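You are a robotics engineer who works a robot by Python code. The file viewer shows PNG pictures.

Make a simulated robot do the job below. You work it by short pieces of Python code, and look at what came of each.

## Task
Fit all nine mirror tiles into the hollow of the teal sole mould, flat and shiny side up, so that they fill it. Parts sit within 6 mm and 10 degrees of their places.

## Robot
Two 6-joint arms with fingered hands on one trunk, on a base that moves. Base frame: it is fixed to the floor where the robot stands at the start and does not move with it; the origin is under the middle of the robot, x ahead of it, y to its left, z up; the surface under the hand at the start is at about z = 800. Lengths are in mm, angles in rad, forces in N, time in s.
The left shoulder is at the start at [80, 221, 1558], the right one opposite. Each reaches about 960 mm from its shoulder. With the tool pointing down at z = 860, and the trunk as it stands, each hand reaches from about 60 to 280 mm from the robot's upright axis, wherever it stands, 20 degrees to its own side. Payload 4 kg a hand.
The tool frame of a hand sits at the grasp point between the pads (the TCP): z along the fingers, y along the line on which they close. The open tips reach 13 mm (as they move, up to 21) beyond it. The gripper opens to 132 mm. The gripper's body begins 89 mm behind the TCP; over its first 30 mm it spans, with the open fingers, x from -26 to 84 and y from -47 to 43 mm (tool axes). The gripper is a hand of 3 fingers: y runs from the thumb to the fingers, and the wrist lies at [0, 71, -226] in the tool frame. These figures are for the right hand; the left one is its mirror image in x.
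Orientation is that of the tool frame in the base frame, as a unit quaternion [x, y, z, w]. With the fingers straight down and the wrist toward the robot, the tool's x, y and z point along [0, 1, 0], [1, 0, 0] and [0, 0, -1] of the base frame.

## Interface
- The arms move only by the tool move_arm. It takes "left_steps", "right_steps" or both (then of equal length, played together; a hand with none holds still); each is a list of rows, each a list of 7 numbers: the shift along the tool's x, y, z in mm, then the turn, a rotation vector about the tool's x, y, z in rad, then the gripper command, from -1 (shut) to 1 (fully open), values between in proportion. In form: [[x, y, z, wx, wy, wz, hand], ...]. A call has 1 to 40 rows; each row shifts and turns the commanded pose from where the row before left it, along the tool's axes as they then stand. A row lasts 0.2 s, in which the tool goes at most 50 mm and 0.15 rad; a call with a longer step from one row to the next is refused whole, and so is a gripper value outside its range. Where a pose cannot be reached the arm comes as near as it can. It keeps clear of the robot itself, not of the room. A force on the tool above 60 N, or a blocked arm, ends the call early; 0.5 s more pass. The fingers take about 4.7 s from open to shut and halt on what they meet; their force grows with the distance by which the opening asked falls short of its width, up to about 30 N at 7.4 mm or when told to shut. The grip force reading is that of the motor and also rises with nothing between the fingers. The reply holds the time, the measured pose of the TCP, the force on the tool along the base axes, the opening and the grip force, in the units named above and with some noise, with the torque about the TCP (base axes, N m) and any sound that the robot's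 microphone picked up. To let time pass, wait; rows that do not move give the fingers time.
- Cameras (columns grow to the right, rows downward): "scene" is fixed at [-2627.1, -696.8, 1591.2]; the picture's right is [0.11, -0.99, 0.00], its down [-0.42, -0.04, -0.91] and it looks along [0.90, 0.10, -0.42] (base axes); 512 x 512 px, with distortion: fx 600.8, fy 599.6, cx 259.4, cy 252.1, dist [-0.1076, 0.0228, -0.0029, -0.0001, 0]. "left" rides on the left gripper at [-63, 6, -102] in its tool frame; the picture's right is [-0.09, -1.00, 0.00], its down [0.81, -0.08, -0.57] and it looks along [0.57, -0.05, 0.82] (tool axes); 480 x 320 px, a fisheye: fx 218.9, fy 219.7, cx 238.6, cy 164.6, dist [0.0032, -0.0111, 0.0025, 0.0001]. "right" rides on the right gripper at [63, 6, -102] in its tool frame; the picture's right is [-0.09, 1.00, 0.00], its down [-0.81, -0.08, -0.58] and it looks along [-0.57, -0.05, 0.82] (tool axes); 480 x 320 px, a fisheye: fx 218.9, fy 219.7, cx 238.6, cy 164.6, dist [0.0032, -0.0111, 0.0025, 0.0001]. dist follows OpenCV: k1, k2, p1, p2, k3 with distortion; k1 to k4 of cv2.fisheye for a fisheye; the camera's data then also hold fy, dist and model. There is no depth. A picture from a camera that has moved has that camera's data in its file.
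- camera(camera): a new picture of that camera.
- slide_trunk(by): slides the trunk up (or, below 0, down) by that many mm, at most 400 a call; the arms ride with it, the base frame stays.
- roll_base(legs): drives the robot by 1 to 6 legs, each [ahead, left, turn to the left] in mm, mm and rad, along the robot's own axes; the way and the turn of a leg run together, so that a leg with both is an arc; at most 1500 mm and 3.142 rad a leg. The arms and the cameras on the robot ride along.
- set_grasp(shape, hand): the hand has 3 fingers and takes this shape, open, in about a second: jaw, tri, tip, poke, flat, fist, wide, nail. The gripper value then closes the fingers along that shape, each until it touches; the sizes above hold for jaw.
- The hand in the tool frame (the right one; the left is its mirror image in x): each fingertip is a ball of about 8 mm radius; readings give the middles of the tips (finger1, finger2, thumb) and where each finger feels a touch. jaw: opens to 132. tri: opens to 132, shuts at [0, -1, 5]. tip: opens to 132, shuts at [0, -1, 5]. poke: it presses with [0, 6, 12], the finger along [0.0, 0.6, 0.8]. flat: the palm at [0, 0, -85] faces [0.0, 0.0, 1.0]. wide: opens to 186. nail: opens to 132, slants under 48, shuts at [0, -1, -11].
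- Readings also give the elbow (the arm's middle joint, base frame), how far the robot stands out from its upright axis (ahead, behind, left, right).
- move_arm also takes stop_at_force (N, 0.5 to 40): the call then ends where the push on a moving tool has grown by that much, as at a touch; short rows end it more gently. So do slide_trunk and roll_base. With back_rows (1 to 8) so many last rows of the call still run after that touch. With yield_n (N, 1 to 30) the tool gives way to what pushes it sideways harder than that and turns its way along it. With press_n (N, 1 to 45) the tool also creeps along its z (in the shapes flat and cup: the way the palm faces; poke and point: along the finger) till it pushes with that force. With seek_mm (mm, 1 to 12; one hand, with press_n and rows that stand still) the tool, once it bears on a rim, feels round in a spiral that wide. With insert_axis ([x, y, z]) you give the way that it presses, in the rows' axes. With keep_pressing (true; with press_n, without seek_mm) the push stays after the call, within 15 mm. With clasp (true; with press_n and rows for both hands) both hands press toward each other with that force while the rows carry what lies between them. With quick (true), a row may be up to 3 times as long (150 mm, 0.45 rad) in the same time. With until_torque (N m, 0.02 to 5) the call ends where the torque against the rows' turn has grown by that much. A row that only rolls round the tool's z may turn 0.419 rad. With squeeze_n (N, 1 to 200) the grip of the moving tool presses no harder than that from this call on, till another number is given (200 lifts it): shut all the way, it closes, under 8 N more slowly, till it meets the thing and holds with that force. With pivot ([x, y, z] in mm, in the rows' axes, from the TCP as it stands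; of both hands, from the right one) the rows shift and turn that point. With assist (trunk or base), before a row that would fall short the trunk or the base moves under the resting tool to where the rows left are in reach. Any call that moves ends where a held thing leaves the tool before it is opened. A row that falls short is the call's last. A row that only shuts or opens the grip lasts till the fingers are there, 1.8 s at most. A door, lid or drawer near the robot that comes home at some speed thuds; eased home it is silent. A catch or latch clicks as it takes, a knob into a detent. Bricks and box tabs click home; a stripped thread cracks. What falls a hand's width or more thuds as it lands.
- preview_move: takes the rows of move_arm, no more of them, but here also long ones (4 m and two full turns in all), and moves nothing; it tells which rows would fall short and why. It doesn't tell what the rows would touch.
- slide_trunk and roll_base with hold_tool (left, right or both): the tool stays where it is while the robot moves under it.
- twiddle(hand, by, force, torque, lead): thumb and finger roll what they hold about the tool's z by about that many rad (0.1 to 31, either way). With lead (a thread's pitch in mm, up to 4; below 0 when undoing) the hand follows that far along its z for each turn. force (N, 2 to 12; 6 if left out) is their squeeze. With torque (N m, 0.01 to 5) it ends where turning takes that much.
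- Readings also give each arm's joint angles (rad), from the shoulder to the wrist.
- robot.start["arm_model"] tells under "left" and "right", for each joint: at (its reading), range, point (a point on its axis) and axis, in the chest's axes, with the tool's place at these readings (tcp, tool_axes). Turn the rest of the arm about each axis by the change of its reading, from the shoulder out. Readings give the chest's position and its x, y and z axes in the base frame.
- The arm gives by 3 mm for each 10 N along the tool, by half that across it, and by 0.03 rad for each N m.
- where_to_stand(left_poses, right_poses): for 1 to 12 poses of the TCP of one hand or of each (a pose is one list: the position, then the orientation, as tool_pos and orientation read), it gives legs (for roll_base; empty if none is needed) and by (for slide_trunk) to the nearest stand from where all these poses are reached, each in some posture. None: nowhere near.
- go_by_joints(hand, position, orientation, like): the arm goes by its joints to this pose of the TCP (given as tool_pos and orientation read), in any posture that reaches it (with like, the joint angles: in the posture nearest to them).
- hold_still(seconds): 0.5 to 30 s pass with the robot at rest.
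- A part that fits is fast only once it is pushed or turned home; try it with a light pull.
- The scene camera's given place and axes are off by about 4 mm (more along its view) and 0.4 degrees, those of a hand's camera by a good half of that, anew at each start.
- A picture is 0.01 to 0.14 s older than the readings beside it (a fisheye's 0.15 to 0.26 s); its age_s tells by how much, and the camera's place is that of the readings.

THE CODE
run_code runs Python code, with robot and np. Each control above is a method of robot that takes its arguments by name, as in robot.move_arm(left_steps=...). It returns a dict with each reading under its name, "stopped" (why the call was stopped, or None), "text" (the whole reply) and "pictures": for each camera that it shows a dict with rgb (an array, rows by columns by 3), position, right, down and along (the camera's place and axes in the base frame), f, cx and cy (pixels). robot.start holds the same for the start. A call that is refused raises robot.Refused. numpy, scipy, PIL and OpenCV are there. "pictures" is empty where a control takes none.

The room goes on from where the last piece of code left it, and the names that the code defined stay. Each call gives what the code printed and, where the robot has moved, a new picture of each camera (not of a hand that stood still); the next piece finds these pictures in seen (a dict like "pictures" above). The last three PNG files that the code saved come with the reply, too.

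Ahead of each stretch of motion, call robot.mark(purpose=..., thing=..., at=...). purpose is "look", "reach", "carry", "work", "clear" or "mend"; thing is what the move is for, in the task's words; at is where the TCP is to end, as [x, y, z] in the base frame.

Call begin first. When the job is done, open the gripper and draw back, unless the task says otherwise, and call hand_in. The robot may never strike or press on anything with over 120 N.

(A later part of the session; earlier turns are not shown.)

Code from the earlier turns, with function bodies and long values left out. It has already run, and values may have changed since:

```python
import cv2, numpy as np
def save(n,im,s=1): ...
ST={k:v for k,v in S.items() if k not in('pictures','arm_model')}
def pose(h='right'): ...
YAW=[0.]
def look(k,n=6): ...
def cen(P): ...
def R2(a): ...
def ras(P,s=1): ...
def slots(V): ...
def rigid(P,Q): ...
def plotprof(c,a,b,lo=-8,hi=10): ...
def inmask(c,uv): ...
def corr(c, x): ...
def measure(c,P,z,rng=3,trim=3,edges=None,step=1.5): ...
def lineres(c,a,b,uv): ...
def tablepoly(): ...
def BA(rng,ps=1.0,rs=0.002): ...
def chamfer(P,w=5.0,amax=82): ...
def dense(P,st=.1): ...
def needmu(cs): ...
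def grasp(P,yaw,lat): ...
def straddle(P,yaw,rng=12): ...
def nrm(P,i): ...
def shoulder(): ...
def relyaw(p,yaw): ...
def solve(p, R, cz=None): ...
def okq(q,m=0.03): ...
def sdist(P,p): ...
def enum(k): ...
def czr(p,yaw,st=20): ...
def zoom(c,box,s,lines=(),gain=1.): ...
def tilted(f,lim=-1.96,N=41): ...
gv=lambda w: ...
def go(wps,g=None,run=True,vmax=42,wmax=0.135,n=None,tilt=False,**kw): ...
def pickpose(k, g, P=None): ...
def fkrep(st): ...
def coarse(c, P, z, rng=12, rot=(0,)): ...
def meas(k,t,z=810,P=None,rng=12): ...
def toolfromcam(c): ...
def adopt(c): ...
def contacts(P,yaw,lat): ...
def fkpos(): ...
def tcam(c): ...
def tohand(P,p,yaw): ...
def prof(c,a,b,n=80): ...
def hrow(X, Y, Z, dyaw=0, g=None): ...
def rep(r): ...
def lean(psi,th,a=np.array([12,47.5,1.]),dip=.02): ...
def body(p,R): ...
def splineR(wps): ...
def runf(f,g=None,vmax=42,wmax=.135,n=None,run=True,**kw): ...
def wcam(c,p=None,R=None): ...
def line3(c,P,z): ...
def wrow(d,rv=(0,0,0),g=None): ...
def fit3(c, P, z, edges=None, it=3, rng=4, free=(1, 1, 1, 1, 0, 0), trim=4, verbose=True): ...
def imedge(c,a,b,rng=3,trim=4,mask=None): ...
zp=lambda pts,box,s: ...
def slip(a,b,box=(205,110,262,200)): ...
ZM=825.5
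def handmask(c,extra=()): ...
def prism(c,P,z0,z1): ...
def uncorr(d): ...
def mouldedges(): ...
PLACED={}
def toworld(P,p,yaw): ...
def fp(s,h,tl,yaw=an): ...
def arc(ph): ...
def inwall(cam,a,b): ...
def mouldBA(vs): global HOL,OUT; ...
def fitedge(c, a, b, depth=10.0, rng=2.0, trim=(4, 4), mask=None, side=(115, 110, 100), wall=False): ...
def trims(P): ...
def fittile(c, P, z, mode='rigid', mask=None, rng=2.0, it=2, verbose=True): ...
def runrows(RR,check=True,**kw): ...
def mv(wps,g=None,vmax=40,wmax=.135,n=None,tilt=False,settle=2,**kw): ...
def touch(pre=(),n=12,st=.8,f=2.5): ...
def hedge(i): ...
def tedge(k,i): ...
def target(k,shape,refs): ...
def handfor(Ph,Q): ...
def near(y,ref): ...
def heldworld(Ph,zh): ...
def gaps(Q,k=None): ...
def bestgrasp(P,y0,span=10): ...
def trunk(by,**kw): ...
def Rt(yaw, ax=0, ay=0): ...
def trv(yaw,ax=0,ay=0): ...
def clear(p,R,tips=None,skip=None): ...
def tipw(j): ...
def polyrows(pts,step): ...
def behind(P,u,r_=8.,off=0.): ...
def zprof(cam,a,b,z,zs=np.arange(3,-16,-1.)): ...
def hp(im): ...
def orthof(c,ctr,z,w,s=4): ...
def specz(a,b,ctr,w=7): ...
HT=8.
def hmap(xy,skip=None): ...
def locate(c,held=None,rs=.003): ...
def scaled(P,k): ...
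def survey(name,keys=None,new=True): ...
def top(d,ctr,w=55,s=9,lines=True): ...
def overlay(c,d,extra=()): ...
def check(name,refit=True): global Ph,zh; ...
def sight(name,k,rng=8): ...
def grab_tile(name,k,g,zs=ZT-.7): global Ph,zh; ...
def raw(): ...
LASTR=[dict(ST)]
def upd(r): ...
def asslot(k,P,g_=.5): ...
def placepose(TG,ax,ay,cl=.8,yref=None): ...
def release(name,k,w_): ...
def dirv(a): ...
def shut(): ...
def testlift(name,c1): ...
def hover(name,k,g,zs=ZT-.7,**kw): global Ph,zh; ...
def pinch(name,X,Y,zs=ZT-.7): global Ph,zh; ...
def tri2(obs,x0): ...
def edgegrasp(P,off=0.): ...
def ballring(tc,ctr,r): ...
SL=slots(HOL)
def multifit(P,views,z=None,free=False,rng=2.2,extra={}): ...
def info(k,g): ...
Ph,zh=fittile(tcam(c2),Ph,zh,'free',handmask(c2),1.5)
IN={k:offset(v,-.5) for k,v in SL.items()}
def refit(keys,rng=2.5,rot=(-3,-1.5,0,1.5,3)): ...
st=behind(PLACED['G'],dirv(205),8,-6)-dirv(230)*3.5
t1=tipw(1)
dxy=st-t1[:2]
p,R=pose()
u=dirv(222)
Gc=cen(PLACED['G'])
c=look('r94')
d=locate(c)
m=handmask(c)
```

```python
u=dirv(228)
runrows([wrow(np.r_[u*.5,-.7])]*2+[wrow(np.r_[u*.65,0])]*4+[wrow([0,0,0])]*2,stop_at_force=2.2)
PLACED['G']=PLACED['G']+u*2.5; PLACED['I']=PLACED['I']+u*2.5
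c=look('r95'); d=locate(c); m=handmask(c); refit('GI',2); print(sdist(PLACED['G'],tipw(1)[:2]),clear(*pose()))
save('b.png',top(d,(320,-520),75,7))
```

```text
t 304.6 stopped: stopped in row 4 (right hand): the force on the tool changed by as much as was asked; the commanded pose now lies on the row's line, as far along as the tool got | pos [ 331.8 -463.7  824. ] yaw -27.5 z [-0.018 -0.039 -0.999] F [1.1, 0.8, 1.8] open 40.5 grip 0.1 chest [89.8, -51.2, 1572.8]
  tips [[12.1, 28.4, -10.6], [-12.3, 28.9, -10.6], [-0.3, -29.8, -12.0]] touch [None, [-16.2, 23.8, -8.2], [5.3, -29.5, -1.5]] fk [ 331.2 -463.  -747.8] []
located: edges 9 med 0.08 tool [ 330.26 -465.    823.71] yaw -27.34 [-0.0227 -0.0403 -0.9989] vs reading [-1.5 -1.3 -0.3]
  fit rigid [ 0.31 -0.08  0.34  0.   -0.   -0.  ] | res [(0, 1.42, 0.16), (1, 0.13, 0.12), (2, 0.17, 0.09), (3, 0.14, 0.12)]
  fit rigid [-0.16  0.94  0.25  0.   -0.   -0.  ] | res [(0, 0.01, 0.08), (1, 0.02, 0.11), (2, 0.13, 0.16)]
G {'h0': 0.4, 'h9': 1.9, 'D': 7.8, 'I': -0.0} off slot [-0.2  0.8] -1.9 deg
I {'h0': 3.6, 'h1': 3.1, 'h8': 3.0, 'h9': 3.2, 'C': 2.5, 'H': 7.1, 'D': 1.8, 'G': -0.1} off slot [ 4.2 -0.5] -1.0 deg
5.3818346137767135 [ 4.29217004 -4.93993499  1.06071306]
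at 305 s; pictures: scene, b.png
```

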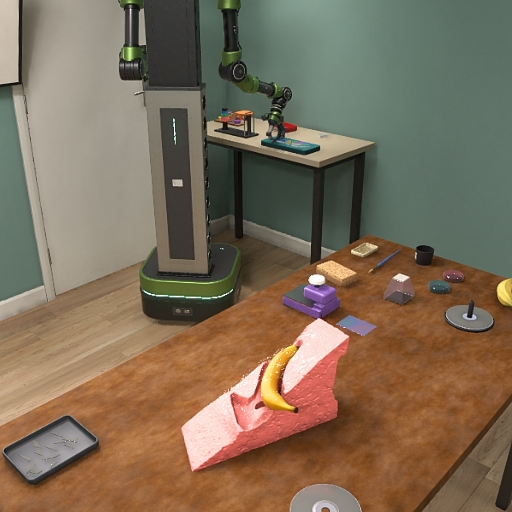

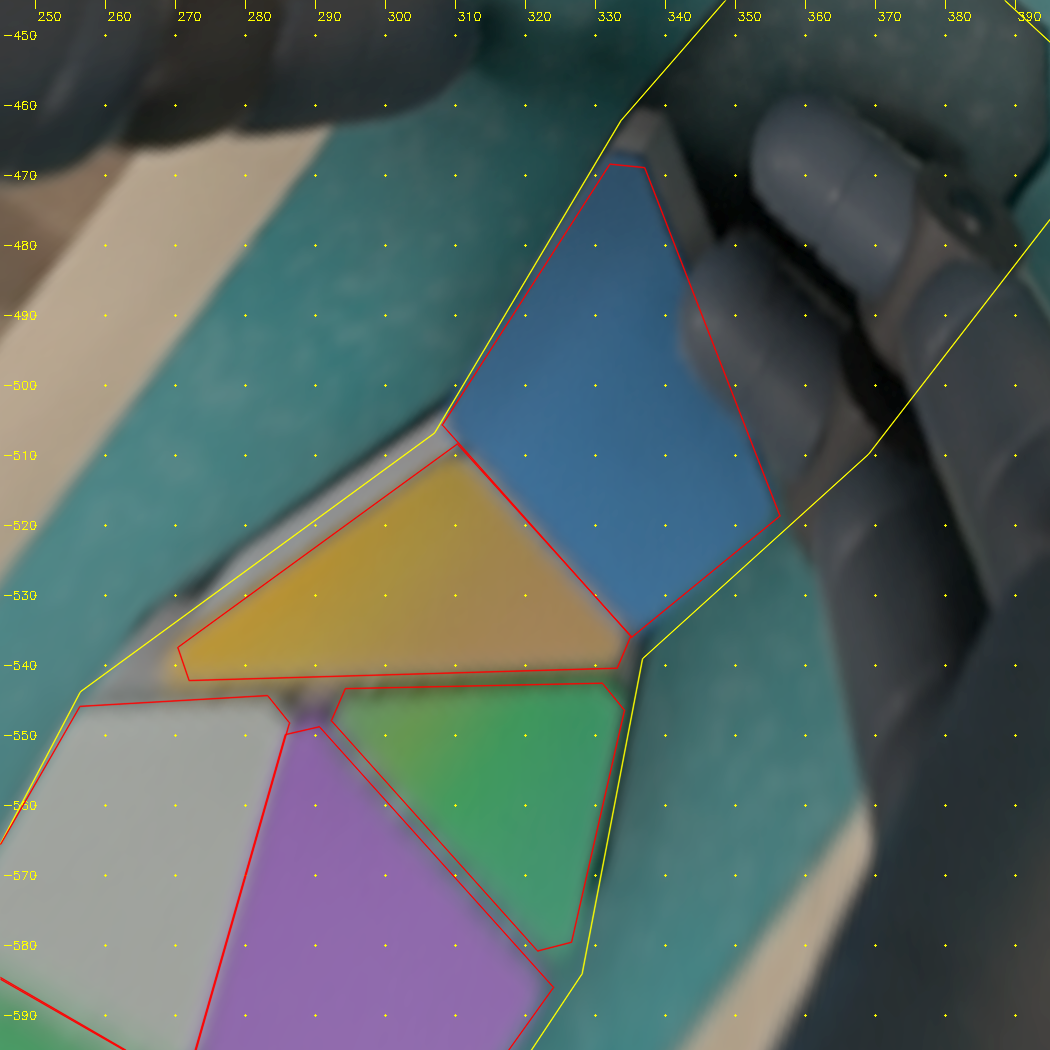

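```python
u=dirv(232)
runrows([wrow(np.r_[u*.6,.35])]*2+[wrow(np.r_[u*.65,0])]*3+[wrow([0,0,0])]*2,stop_at_force=2.2)
PLACED['G']=PLACED['G']+u*2.2; PLACED['I']=PLACED['I']+u*2.2
c=look('r96'); d=locate(c); m=handmask(c); refit('GI',2); print(sdist(PLACED['G'],tipw(1)[:2]),clear(*pose()),LASTR[0].get('right_mean force'))
save('b.png',top(d,(320,-520),75,7))
```

```text
t 305.6 stopped: stopped in row 2 (right hand): the force on the tool changed by as much as was asked; the commanded pose now lies on the row's line, as far along as the tool got | pos [ 331.7 -463.9  823.8] yaw -27.5 z [-0.018 -0.039 -0.999] F [0.5, 0.4, 2.2] open 40.5 grip 0.1 chest [90.0, -51.1, 1572.8]
  tips [[12.1, 28.4, -10.6], [-12.3, 28.9, -10.6], [-0.3, -29.8, -12.0]] touch [None, [-14.9, 23.8, -8.5], [4.9, -28.1, -1.1]] fk [ 331.2 -463.  -748. ] []
located: edges 9 med 0.08 tool [ 330.39 -465.01  823.52] yaw -27.31 [-0.0226 -0.0401 -0.9989] vs reading [-1.3 -1.1 -0.3]
  fit rigid [ 0.31  0.25  0.7   0.   -0.   -0.  ] | res [(0, 0.83, 0.14), (1, 0.15, 0.13), (2, 0.23, 0.1), (3, 0.13, 0.11)]
  fit rigid [-0.7  0.7  0.7  0.  -0.  -0. ] | res [(0, 0.01, 0.08), (1, 0.02, 0.11), (2, 0.11, 0.16)]
G {'h0': 0.3, 'h9': 2.0, 'D': 7.8, 'I': -0.0} off slot [-0.2  0.8] -1.8 deg
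I {'h0': 3.5, 'h1': 3.1, 'h8': 3.0, 'h9': 3.2, 'C': 2.4, 'H': 7.1, 'D': 1.7, 'G': -0.0} off slot [ 4.2 -0.5] -0.9 deg
5.566969695424878 [ 4.10016283 -5.13694103  0.86941221] None
at 306 s; pictures: scene, b.png
```

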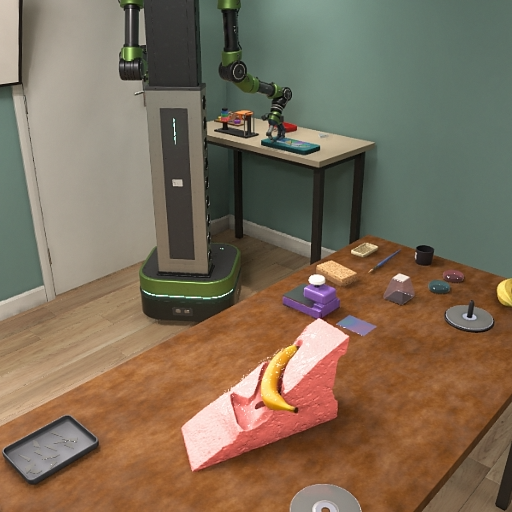

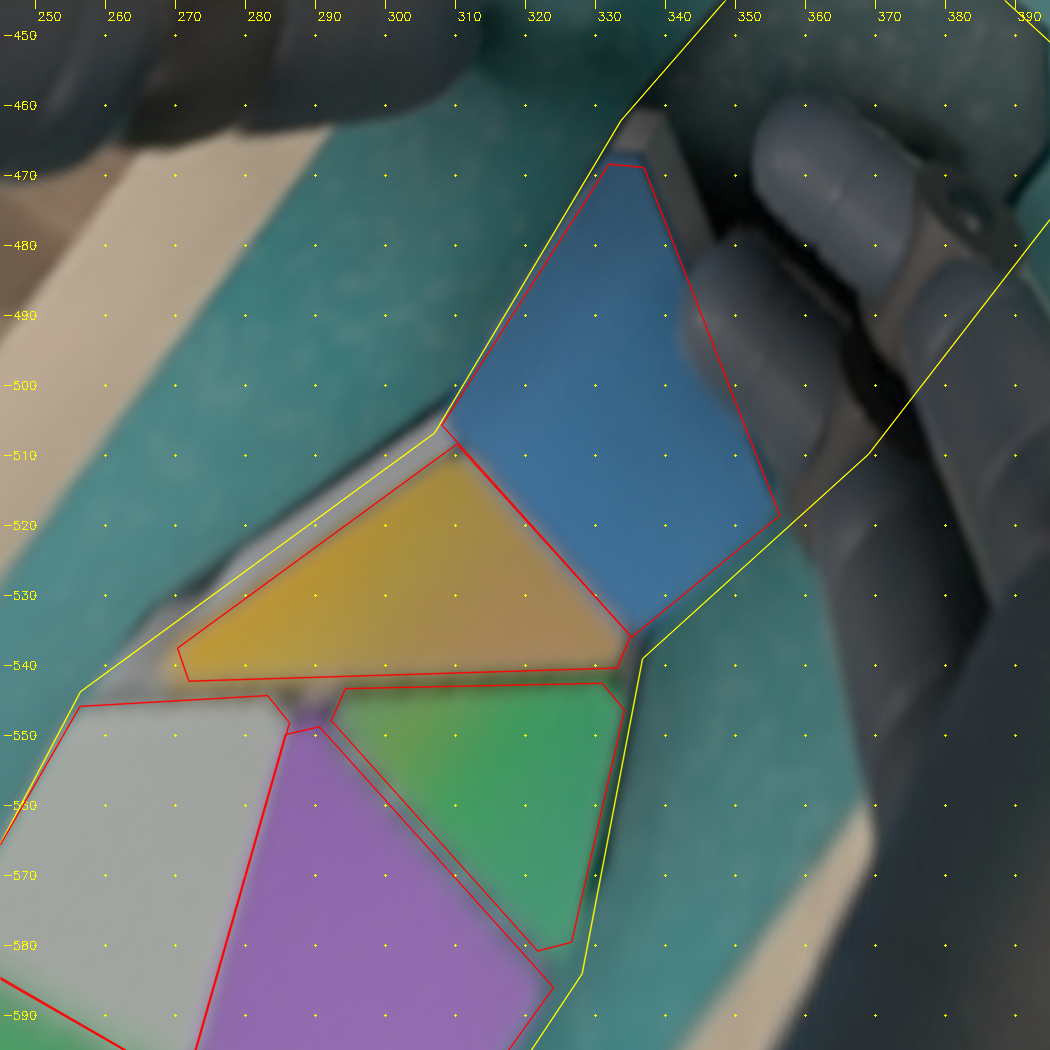

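```python
runrows([wrow(np.r_[u*.5,1.3])]+[wrow(np.r_[u*.9,0])]*3+[wrow([0,0,0])]*2,stop_at_force=5)
PLACED['G']=PLACED['G']+u*2.2; PLACED['I']=PLACED['I']+u*2.2
c=look('r97'); d=locate(c); m=handmask(c); refit('GI',2); print(sdist(PLACED['G'],tipw(1)[:2]),clear(*pose()),LASTR[0].get('right_mean force'))
save('b.png',top(d,(320,-520),75,7))
```

```text
t 307.1 stopped: None | pos [ 330.  -466.1  823. ] yaw -27.5 z [-0.018 -0.039 -0.999] F [1.0, 0.5, 0.2] open 40.3 grip 0.1 chest [89.9, -51.2, 1572.9]
  tips [[12.1, 28.4, -10.6], [-11.6, 27.7, -11.1], [-0.1, -29.0, -12.4]] touch [None, [-17.5, 24.5, -8.0], None] fk [ 329.5 -466.6 -747.8] []
located: edges 9 med 0.06 tool [ 329.56 -467.62  823.61] yaw -27.43 [-0.0212 -0.0408 -0.9989] vs reading [-0.4 -1.5  0.6]
  fit rigid [ 0.48 -0.72 -0.28  0.   -0.   -0.  ] | res [(0, 1.84, 0.17), (1, 0.16, 0.12), (2, 0.16, 0.1), (3, 0.14, 0.12)]
  fit rigid [-1.19  0.56  0.96 -0.   -0.    0.  ] | res [(0, -0.0, 0.08), (1, -0.0, 0.1), (2, -0.05, 0.22)]
G {'h0': 0.4, 'h1': 0.4, 'h9': 1.6, 'D': 5.7, 'I': 0.0} off slot [-1.6 -1.1] -0.9 deg
I {'h1': 3.4, 'h8': 3.8, 'C': 0.5, 'H': 5.3, 'D': 0.0, 'G': -0.0} off slot [ 2.6 -2.2] -0.2 deg
5.629109828149563 [ 4.24063614 -4.52952046  1.30366054] [0.45, 0.16, 0.47]
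at 307 s; pictures: scene, right, b.png
```

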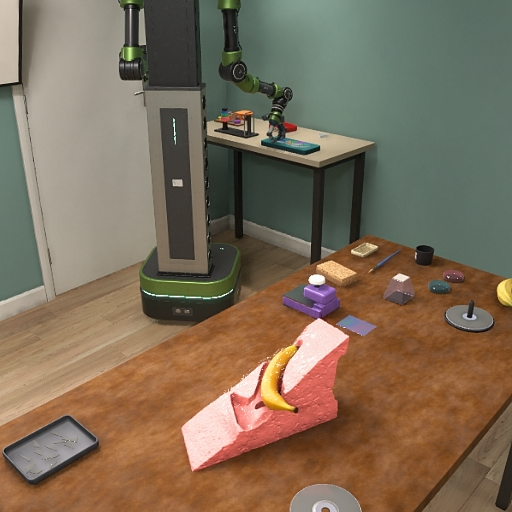

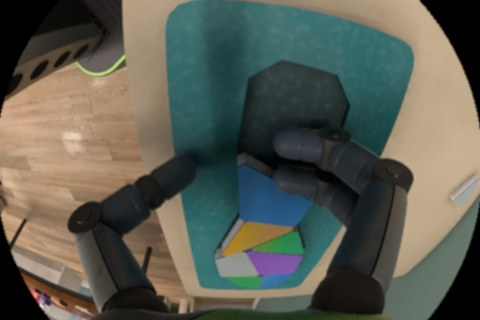

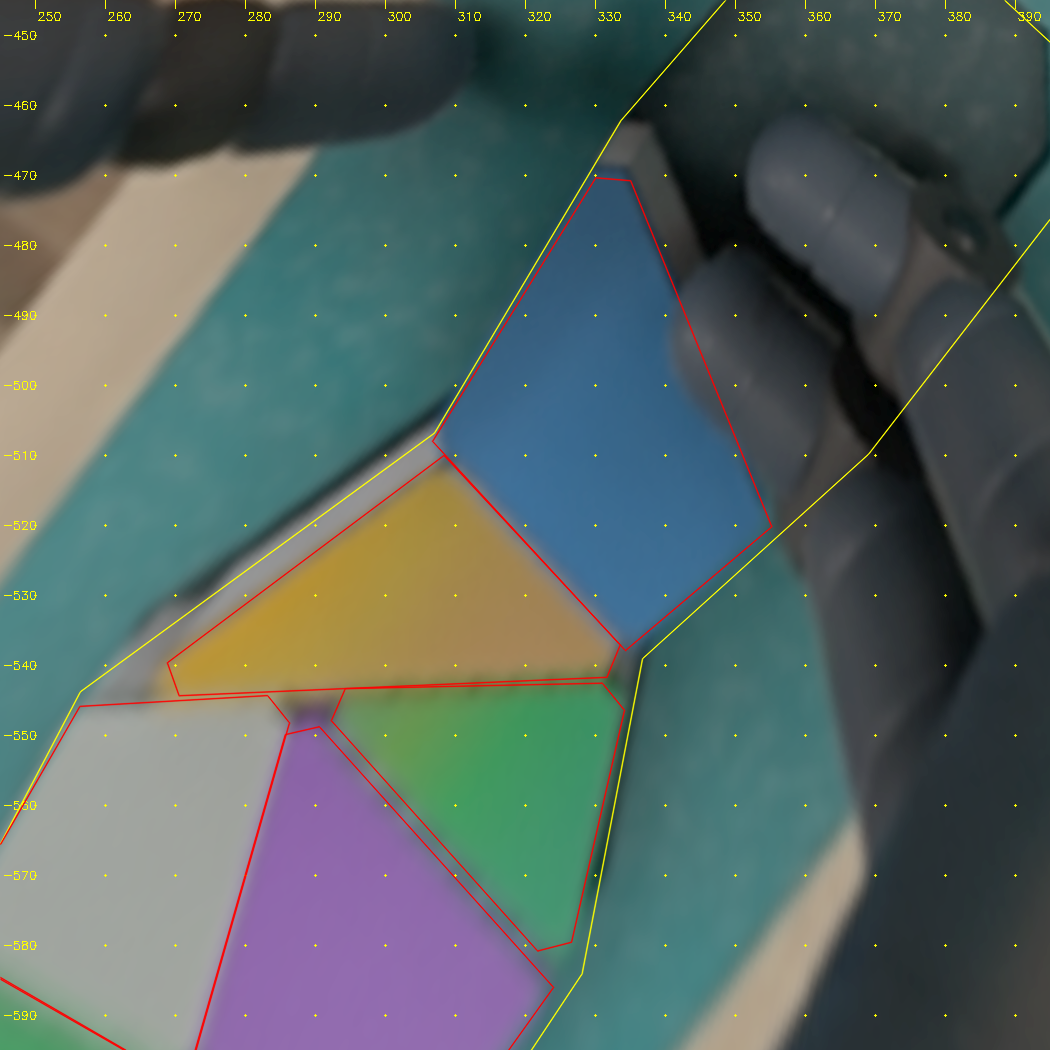

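```python
gA=grasp(IN['A'],-99,2); t,y=pickpose('A',gA); y=near(y,-139); print(t,y)
raw(); p=pose()[0]; y0=YAW[0]
robot.mark(purpose='reach',thing='purple heel mirror tile',at=[round(t[0],1),round(t[1],1),799.])
mv([(p+[3,2,13],y0,trv(y0,0,3)),((365,-425,930),y0-18),((480,-290,1010),-85),((650,-65,990),-130),((t[0]-1,t[1]-1,935),y)],g=gv(44),tilt=True)
trunk(-80)
c,w,P=sight('r98','A',10)
```

```text
[700.42412933  -0.38450181] -139.66886801801047
tilt max 0.36 ends 0.0 0.0
t 312.5 stopped: None | pos [696.3  -1.5 936.4] yaw -139.6 z [ 0.003 -0.003 -1.   ] F [0.2, -0.1, -0.3] open 44.6 grip 0.1 chest [92.2, -48.9, 1572.4]
  tips [[11.9, 30.1, -10.7], [-12.0, 30.2, -11.1], [-0.2, -30.7, -12.3]] touch None fk [ 694.1   -0.2 -633.6] []
t 314.0 stopped: None | pos [696.8  -1.8 857.9] yaw -139.6 z [ 0.003 -0.003 -1.   ] F [-0.6, 0.3, 0.2] open 44.6 grip 0.0 chest [91.8, -49.4, 1493.5]
  tips [[11.9, 30.1, -10.7], [-12.0, 30.2, -11.1], [-0.2, -30.7, -12.3]] touch None fk [ 695.4   -2.3 -631.9] []
  fit rigid [-0.16 -0.23  0.53 -0.   -0.   -0.  ] | res [(0, -0.0, 0.09), (1, -0.01, 0.15), (2, -0.1, 0.09), (3, -0.01, 0.1), (4, -0.12, 0.15)]
  fit free <81> 17.6 <134> 27.7 <139> 16.3 <130> 37.5 <57> 62.3  area 1441 | res [(0, -0.0, 0.09), (1, -0.0, 0.15), (2, 0.0, 0.09), (3, 0.0, 0.1), (4, -0.0, 0.15)]
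  slot     <78> 19.6 <136> 28.1 <138> 17.8 <130> 38.0 <58> 65.1  area 1582
at 314 s; pictures: scene, right, left, a.png
```

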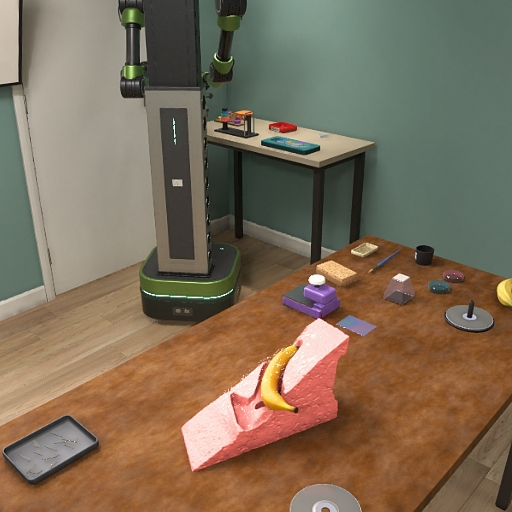

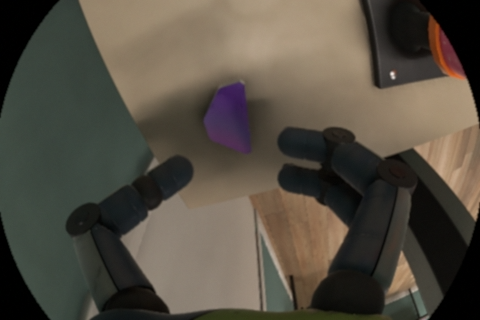

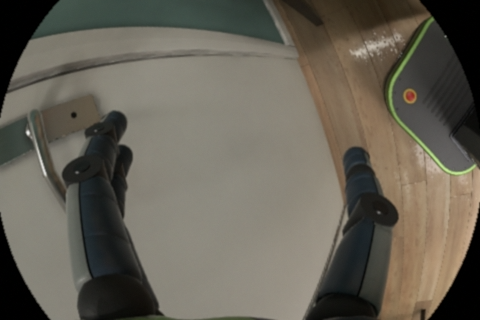

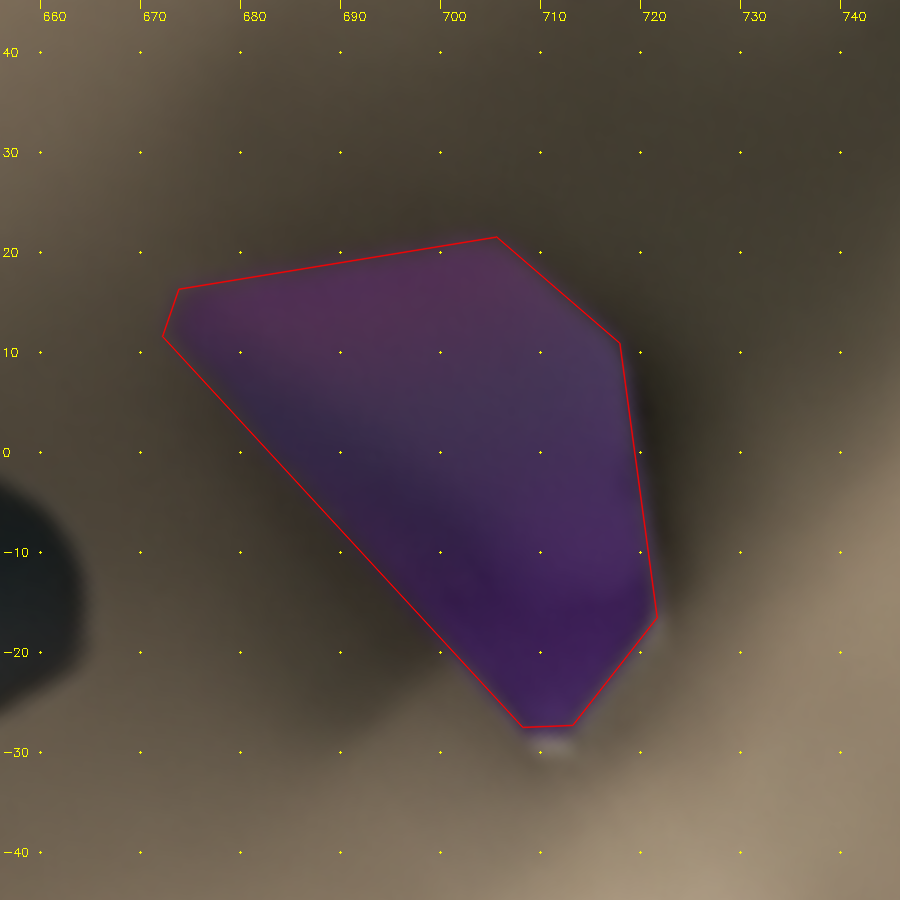

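```python
e_=P[0]-P[4]; yy=np.degrees(np.arctan2(e_[1],e_[0]))-90+1; ct=P[2]+(P[3]-P[2])*.35; ey=dirv(yy); wd=((P[0]+P[4])/2-ct)@ey
g=dict(yaw=yy,tcp=ct+ey*(wd/2+.5),w=wd); print(g,czr(np.r_[g['tcp'],797],yy,5))
robot.mark(purpose='reach',thing='purple heel mirror tile',at=[*g['tcp'].round(1).tolist(),799.])
X,Y=hover('r99','A',g,vmax=12)
```

```text
{'yaw': np.float64(-136.33418389585327), 'tcp': array([701.5178684 ,   3.06008111]), 'w': np.float64(32.51401641383609)} (1145, 1505)
t 316.1 stopped: None | pos [701.9   1.6 811.9] yaw -136.1 z [-0.006  0.001 -1.   ] F [0.4, 0.4, 1.1] open 44.6 grip 0.1 chest [91.7, -49.3, 1493.6]
  tips [[11.9, 30.1, -10.7], [-12.0, 30.2, -11.1], [-0.2, -30.7, -12.3]] touch None fk [ 699.9    1.7 -677.1] []
  fit rigid [ 0.26 -0.05  0.1  -0.    0.    0.  ] | res [(0, -0.21, 0.08), (1, 0.35, 0.1), (2, -0.09, 0.09), (3, -0.14, 0.09), (4, -0.55, 0.25)]
  fit z [-0.3  -0.49 -0.09 -1.05  0.   -0.  ] | res [(0, -0.04, 0.08), (1, 0.18, 0.1), (2, -0.15, 0.09), (3, 0.09, 0.09), (4, 0.07, 0.24)]
  left to go -0.5 -0.4
at 316 s; pictures: scene, right, a.png
```

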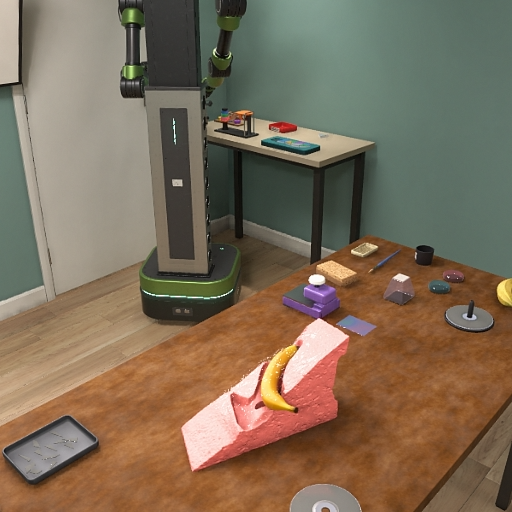

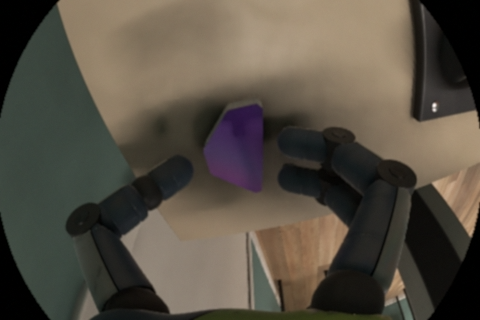

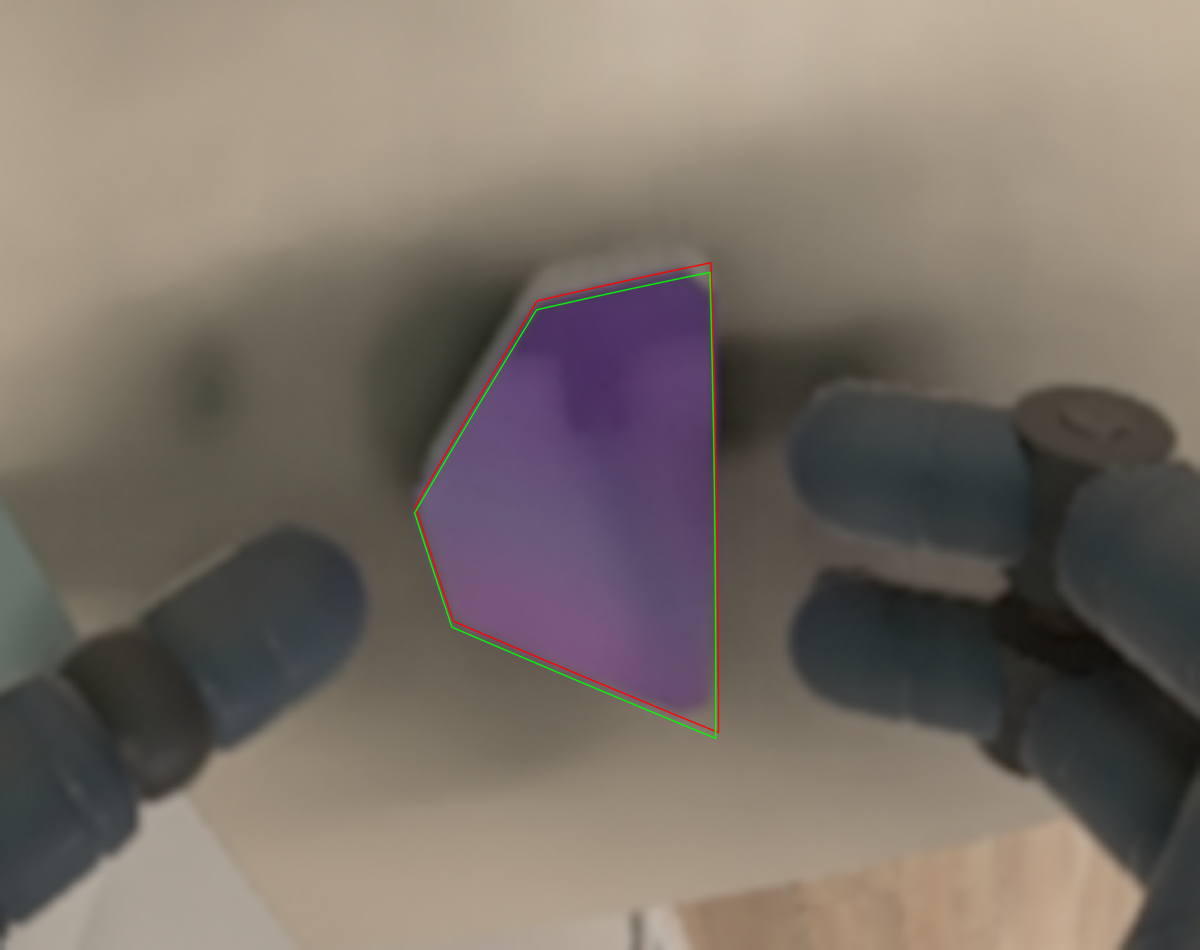

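```python
c=pinch('r99',-.7,-.9)
if all(t is not None for t in (ST.get('right_touch') or [1])) and 28<ST['right_opening']<35:
    robot.mark(purpose='carry',thing='purple heel mirror tile',at=[366.,-456.,823.])
    c2=testlift('r100',c)
    Ph,zh=fittile(tcam(c2),Ph,zh,'rigid',handmask(c2),1.5)
    FIN=target('A',Ph,[(0,hedge(11),.3),(1,hedge(12),.3),(2,hedge(13),.3),(3,hedge(14),.3)]); print(gaps(FIN))
    for s in (4,6,8): print(s,gaps(FIN+dirv(255)*s))
```

```text
t 319.2 stopped: stopped in row 13 (right hand): the force on the tool changed by as much as was asked; the commanded pose now lies on the row's line, as far along as the tool got | pos [703.    5.5 799.7] yaw -136.1 z [-0.004  0.002 -1.   ] F [0.3, -0.5, 1.2] open 43.9 grip 0.0 chest [91.6, -49.4, 1493.6]
  tips [[11.9, 30.1, -10.7], [-12.0, 30.2, -11.1], [-0.5, -30.6, -12.5]] touch [None, None, [2.2, -30.3, -0.9]] fk [ 700.4    5.9 -691.3] []
t 322.2 stopped: None | pos [701.9   4.7 797.2] yaw -135.9 z [-0.002  0.001 -1.   ] F [0.3, 0.7, 3.0] open 30.8 grip 5.0 chest [91.3, -49.2, 1493.5]
  tips [[12.4, 22.3, -11.3], [-12.1, 22.3, -10.5], [-0.2, -23.8, -13.5]] touch [[12.0, 16.1, -10.8], [-10.4, 15.8, -12.2], [0.9, -18.8, -10.2]] fk [ 700.4    5.8 -692.3] []
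  fit rigid [-0.58 -0.14  0.86  0.   -0.   -0.  ] | res [(0, 0.03, 0.08), (1, -0.04, 0.1), (3, 0.06, 0.1)]
  fit free <81> 17.3 <135> 27.8 <138> 16.6 <129> 37.5 <57> 62.1  area 1448 | res [(0, 0.0, 0.08), (1, -0.0, 0.1), (3, -0.0, 0.1)]
  tip distances [7.0, 6.6, 6.7]
t 323.0 stopped: None | pos [701.1   5.1 807.1] yaw -136.1 z [-0.006  0.001 -1.   ] F [0.2, 0.0, -0.3] open 30.4 grip 5.1 chest [91.4, -49.4, 1493.6]
  tips [[12.4, 22.3, -11.3], [-12.1, 22.3, -10.5], [-0.2, -23.8, -13.5]] touch [[12.4, 16.3, -10.8], [-11.3, 16.3, -12.1], [0.7, -17.0, -12.7]] fk [ 698.8    5.7 -683.2] []
  fit rigid [ 0.07  0.54 -0.24  0.   -0.   -0.  ] | res [(0, 0.15, 0.08), (1, -0.07, 0.09), (3, 0.37, 0.1)]
  fit rigid [ 0.07  0.54 -0.24  0.   -0.   -0.  ] | res [(0, 0.15, 0.08), (1, -0.07, 0.09), (3, 0.37, 0.1)]
target shift [0.11 0.6  0.2 ] res [ 0.62  0.32 -0.11 -0.04 -0.31 -0.34  0.53  0.56]
{'h10': 5.6, 'h11': 0.6, 'h12': 0.2, 'h13': -0.0, 'h14': 0.8}
4 {'h10': 3.4, 'h11': 1.8, 'h12': 3.7, 'h13': 3.8, 'h14': 2.6, 'G': 6.1}
6 {'h0': 4.4, 'h10': 2.4, 'h11': 2.5, 'h12': 5.5, 'h13': 5.8, 'h14': 3.5, 'G': 4.5}
8 {'h0': 4.2, 'h10': 1.7, 'h11': 3.1, 'h14': 4.3, 'G': 3.2}
at 323 s; pictures: scene, right, a.png
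```

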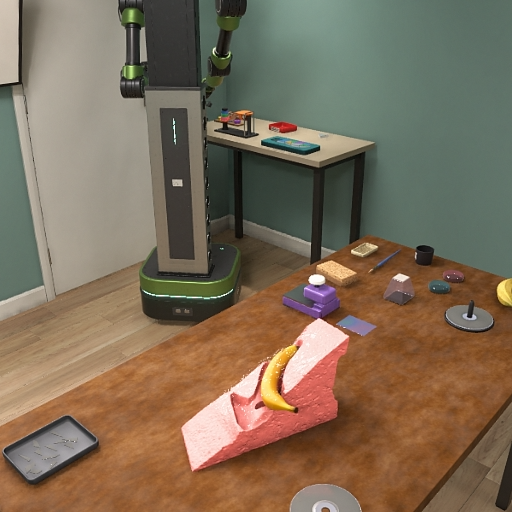

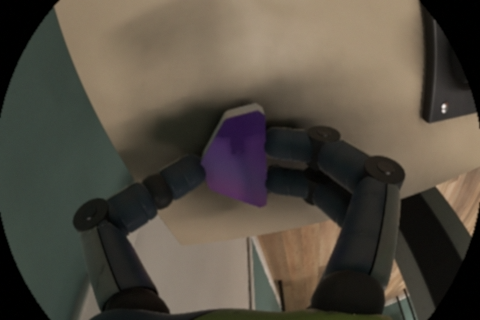

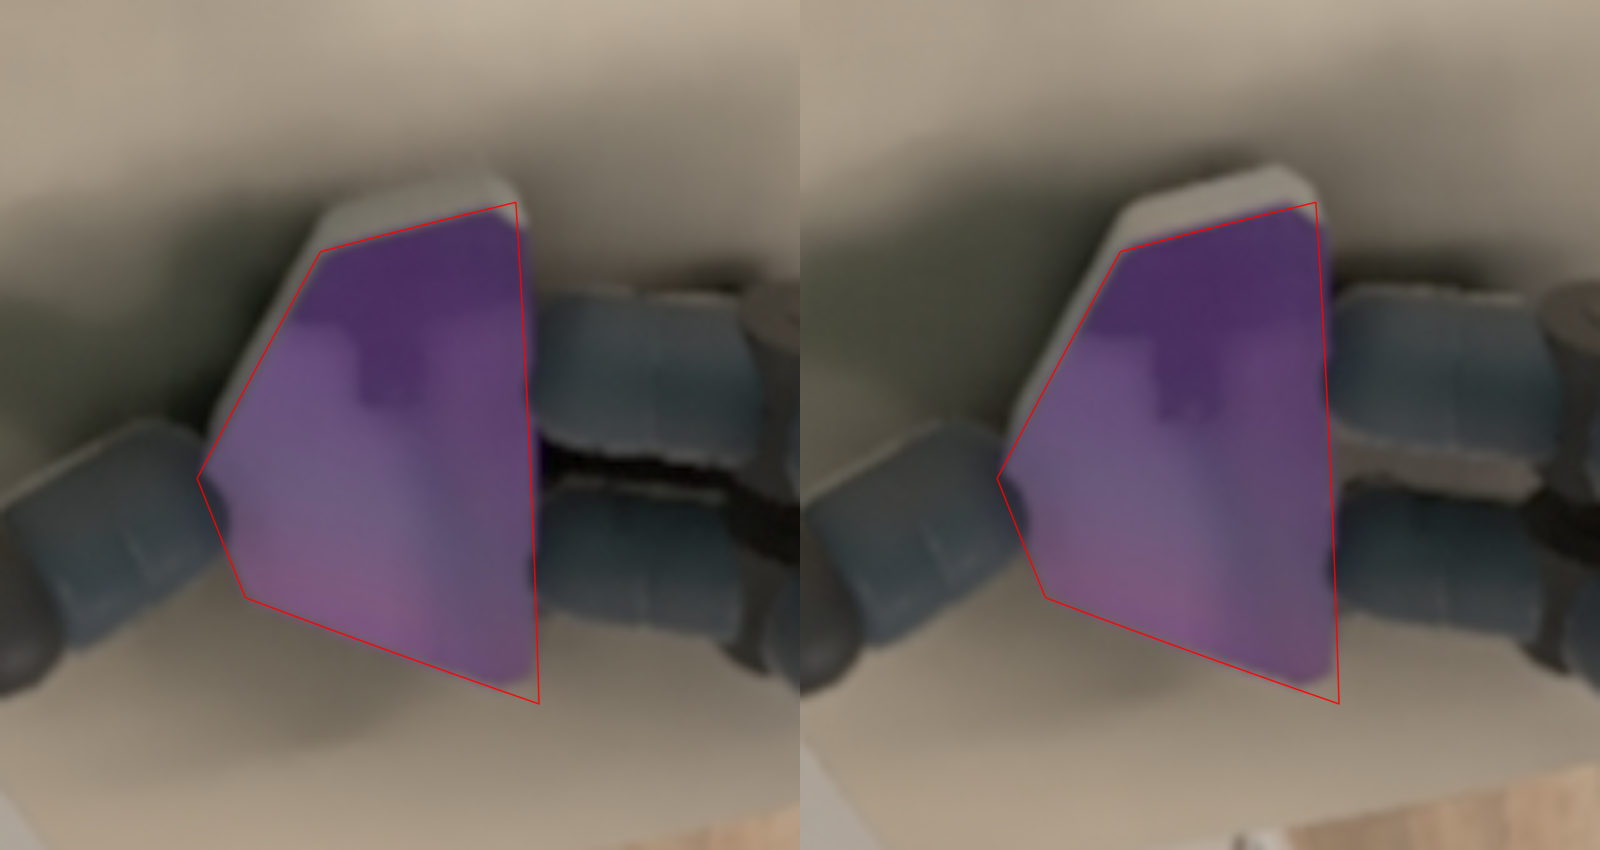

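```python
TG=FIN+dirv(252)*4.8; print(gaps(TG)); AX,AY=0,0; p,y=placepose(TG,AX,AY,.6,-99)
robot.mark(purpose='carry',thing='purple heel mirror tile',at=p.round(1).tolist())
trunk(26); p0=pose()[0]
mv([((p0[0]-8,p0[1]-5,925),YAW[0]),((640,-80,992),-134),((480,-305,990),-120),((p[0]+12,p[1]+12,p[2]+58),y-4),((p[0],p[1],p[2]+15),y)],tilt=True)
c,tc,d,e,th=check('r101')
```

```text
{'h0': 5.4, 'h10': 3.1, 'h11': 2.3, 'h12': 4.6, 'h13': 4.5, 'h14': 2.7, 'G': 5.3}
place [ 365.9 -455.   821.8] yaw -98.0 tip clear [3.7 2.9 0.6] corner heights [-0.1 -0.1 -0.1 -0.1 -0.1]
t 324.1 stopped: None | pos [701.9   4.9 833.9] yaw -136.1 z [-0.006  0.001 -1.   ] F [0.2, -0.5, -0.1] open 30.0 grip 4.4 chest [92.1, -49.7, 1517.8]
  tips [[12.4, 22.3, -11.3], [-12.1, 22.3, -10.5], [0.6, -23.5, -11.5]] touch [[11.8, 15.7, -11.3], [-11.0, 15.9, -11.2], [1.2, -16.6, -12.1]] fk [ 699.8    5.5 -681.9] []
tilt max 0.06 ends 0.0 0.0
t 329.6 stopped: None | pos [ 364.5 -452.1  833.6] yaw -98.3 z [ 0.004  0.004 -1.   ] F [0.1, 0.1, 0.2] open 29.4 grip 5.1 chest [89.3, -51.5, 1518.9]
  tips [[11.6, 22.6, -10.2], [-12.1, 22.3, -10.5], [0.4, -22.4, -12.1]] touch [[12.2, 17.9, -11.7], [-10.8, 16.6, -10.5], [1.5, -16.4, -11.6]] fk [ 365.  -451.1 -682.9] []
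located: edges 7 med 0.09 tool [ 363.27 -453.05  833.95] yaw -98.14 [ 0.0029  0.0031 -1.    ] vs reading [-1.2 -0.9  0.4]
  fit rigid [ 0.56  0.13  0.36  0.   -0.   -0.  ] | res [(0, 0.02, 0.09), (1, -0.02, 0.1), (3, 0.05, 0.11)]
  to target [ 2.65 -1.36] turn -0.66 bottom over rim [12.1 12.1 12.1 12.1 11.9] {'h0': 1.9, 'h11': 4.9, 'h12': 5.1, 'h13': 3.2, 'h14': -0.3, 'G': 4.9} tip clear [14.7 13.8 11.4]
at 330 s; pictures: scene, right, left, a.png
```

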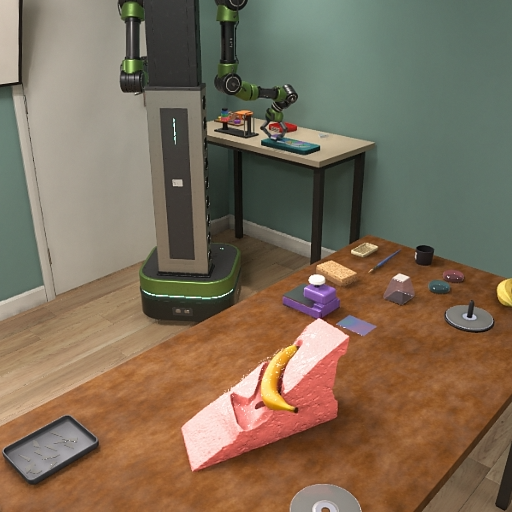

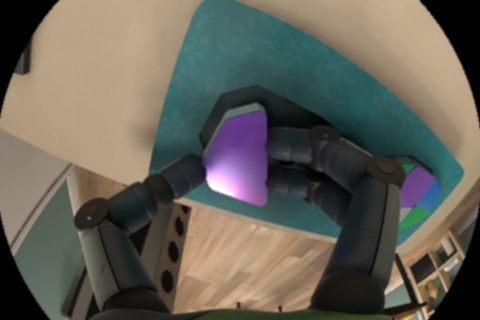

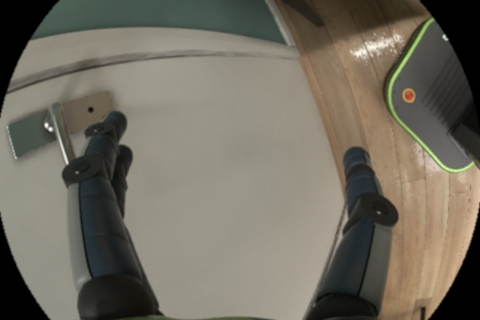

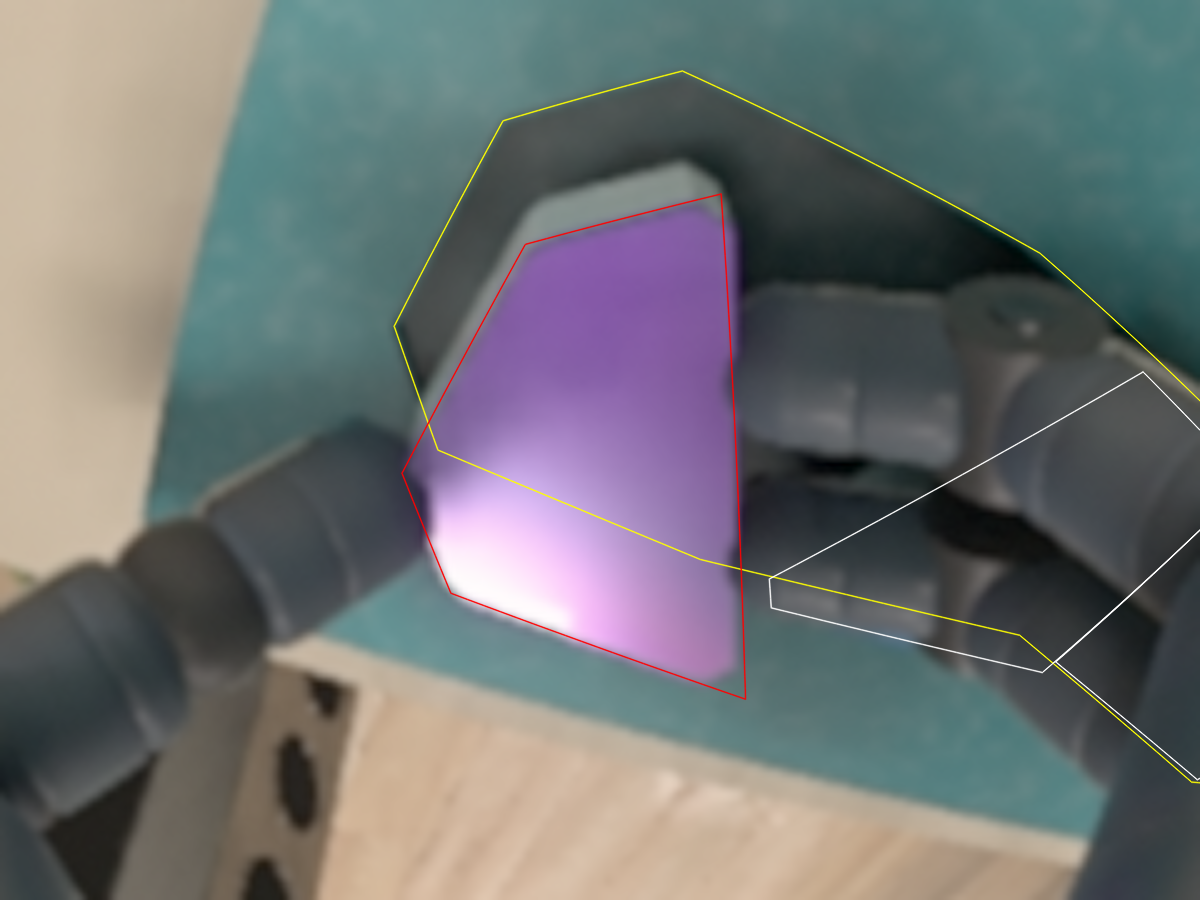

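```python
AX=1.5; p,y=placepose(TG,AX,AY,1.5,-99)
mv([((p[0]-.5,p[1]+.3,p[2]+5),y,trv(y,AX,AY)),((p[0]-.5,p[1]+.3,p[2]),y,trv(y,AX,AY))],vmax=3.5,stop_at_force=3.5)
c,tc,d,e,th=check('r102',False)
```

```text
place [ 366.  -454.3  823.5] yaw -98.8 tip clear [3.7 4.  1.5] corner heights [1.2 1.7 2.1 2.  1.2]
t 331.3 stopped: None | pos [ 364.9 -453.   823.4] yaw -98.8 z [ 0.002  0.022 -1.   ] F [-0.1, 0.1, -0.3] open 30.0 grip 5.3 chest [89.3, -51.6, 1518.9]
  tips [[11.6, 22.6, -10.2], [-12.3, 21.5, -12.1], [0.2, -23.0, -11.5]] touch [[11.6, 15.7, -10.9], [-10.9, 15.9, -11.4], [0.9, -17.4, -11.7]] fk [ 365.  -452.8 -692.9] []
located: edges 7 med 0.08 tool [ 363.34 -453.49  824.44] yaw -98.77 [-0.0001  0.0234 -0.9997] vs reading [-1.6 -0.5  1. ]
  to target [ 2.59 -0.78] turn -0.03 bottom over rim [2.1 2.5 2.9 2.9 2.3] {'h0': 1.8, 'h10': 5.7, 'h11': 4.9, 'h12': 5.7, 'h13': 3.8, 'h14': 0.2, 'G': 4.6} tip clear [4.7 5.2 1.8]
at 331 s; pictures: scene, right, a.png
```

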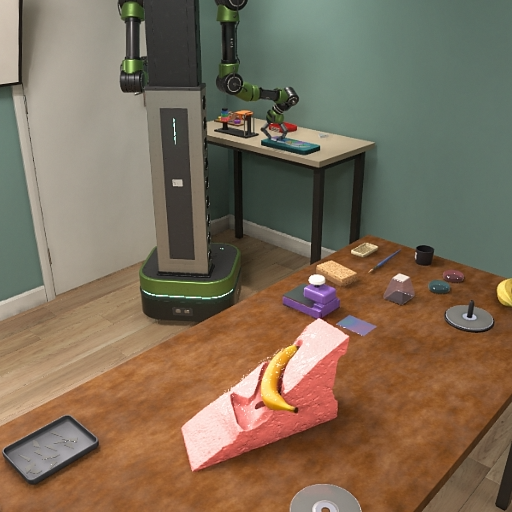

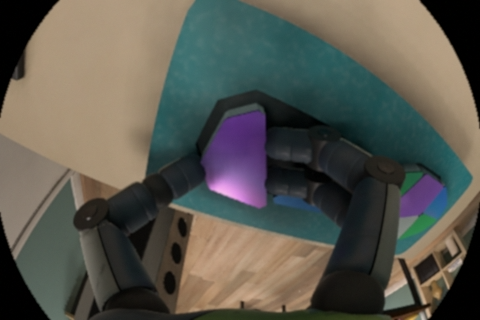

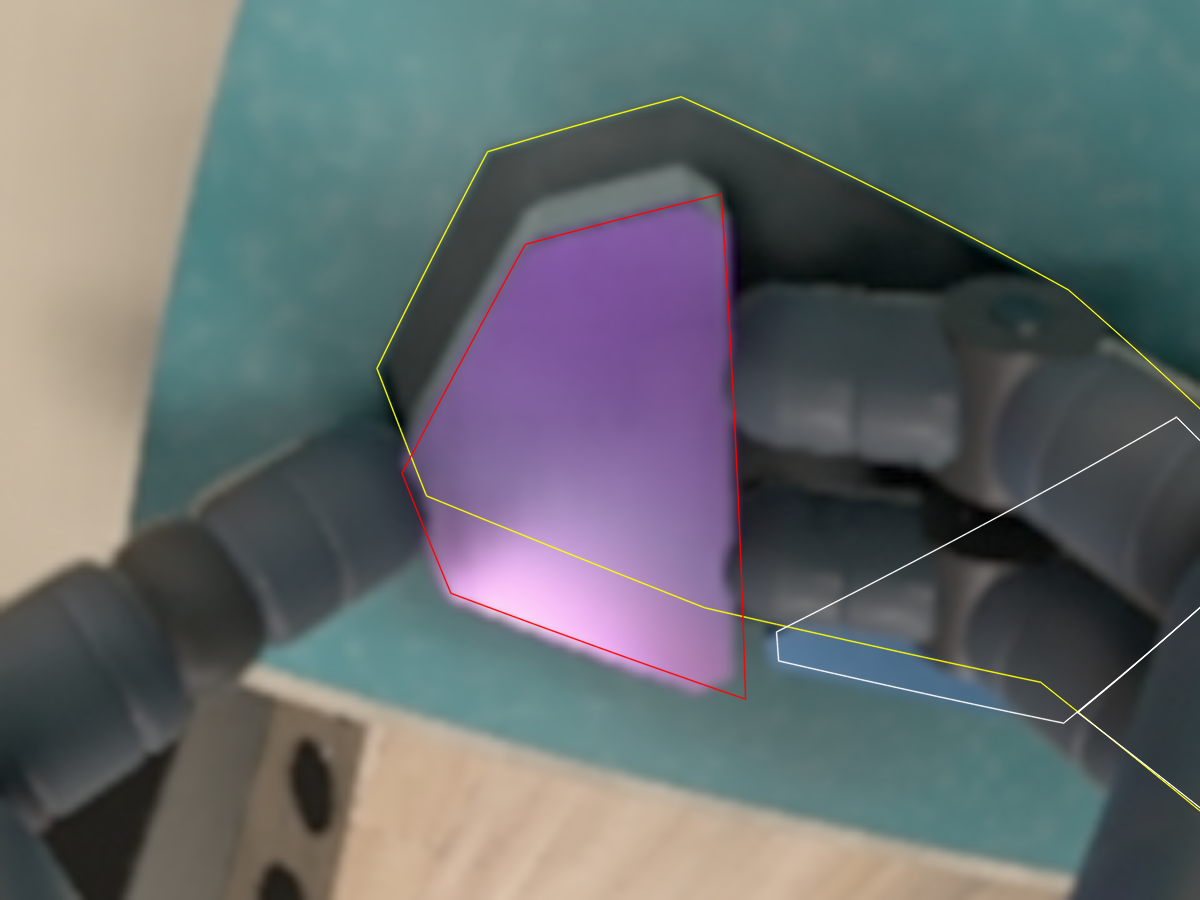

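```python
runrows([wrow([1.6,-.4,-.4]),wrow([1.5,-.4,-.8])]+[wrow([0,0,0])]*2,stop_at_force=4)
c,tc,d,e,th=check('r103')
G_=gaps(heldworld(Ph,zh-10)[:,:2])
if min(G_.values())>1.0:
    robot.mark(purpose='clear',thing='purple heel mirror tile',at=pose()[0].round(1).tolist())
    c,d=release('r104','A',38)
```

```text
t 332.3 stopped: None | pos [ 368.3 -453.8  823.3] yaw -98.8 z [-0.     0.022 -1.   ] F [-0.7, 0.5, -0.6] open 30.0 grip 5.5 chest [89.3, -51.6, 1518.9]
  tips [[11.8, 22.4, -11.1], [-11.7, 22.2, -10.3], [0.2, -23.0, -11.5]] touch [[11.9, 15.9, -11.2], [-11.5, 16.2, -11.3], [0.8, -17.5, -11.6]] fk [ 368.6 -453.6 -693.3] []
located: edges 5 med 0.07 tool [ 367.15 -453.83  823.11] yaw -98.78 [-0.0019  0.0226 -0.9997] vs reading [-1.1 -0.  -0.2]
  fit rigid [-0.71 -0.08 -0.85  0.   -0.   -0.  ] | res [(0, 0.41, 0.09), (1, -0.22, 0.09), (3, 0.4, 0.09)]
  to target [-1.25 -1.16] turn 1.94 bottom over rim [0.7 1.1 1.6 1.6 1. ] {'h10': 2.9, 'h11': 1.1, 'h12': 2.7, 'h13': 3.0, 'h14': 2.1, 'G': 7.6} tip clear [4.3 3.6 0.4]
t 333.7 stopped: None | pos [ 368.1 -453.7  823.3] yaw -98.8 z [-0.     0.022 -1.   ] F [0.0, 0.0, -0.5] open 37.3 grip 0.0 chest [89.3, -51.6, 1518.9]
  tips [[11.9, 26.7, -10.8], [-11.7, 26.7, -10.7], [0.4, -27.8, -12.1]] touch None fk [ 367.9 -452.7 -693.6] []
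located: edges 5 med 0.08 tool [ 367.02 -453.79  823.09] yaw -98.78 [-0.0013  0.0226 -0.9997] vs reading [-1.1 -0.1 -0.2]
  fit rigid [ 0.14  0.09 -0.72  0.   -0.    0.  ] | res [(0, 0.14, 0.15), (1, 0.36, 0.13), (3, 0.32, 0.09), (4, 0.15, 0.09)]
{'h10': 2.9, 'h11': 1.2, 'h12': 2.8, 'h13': 3.1, 'h14': 2.2, 'G': 7.3} [1.1 1.1] tip clear [3.8 3.8 1.1]
at 334 s; pictures: scene, right, a.png
```

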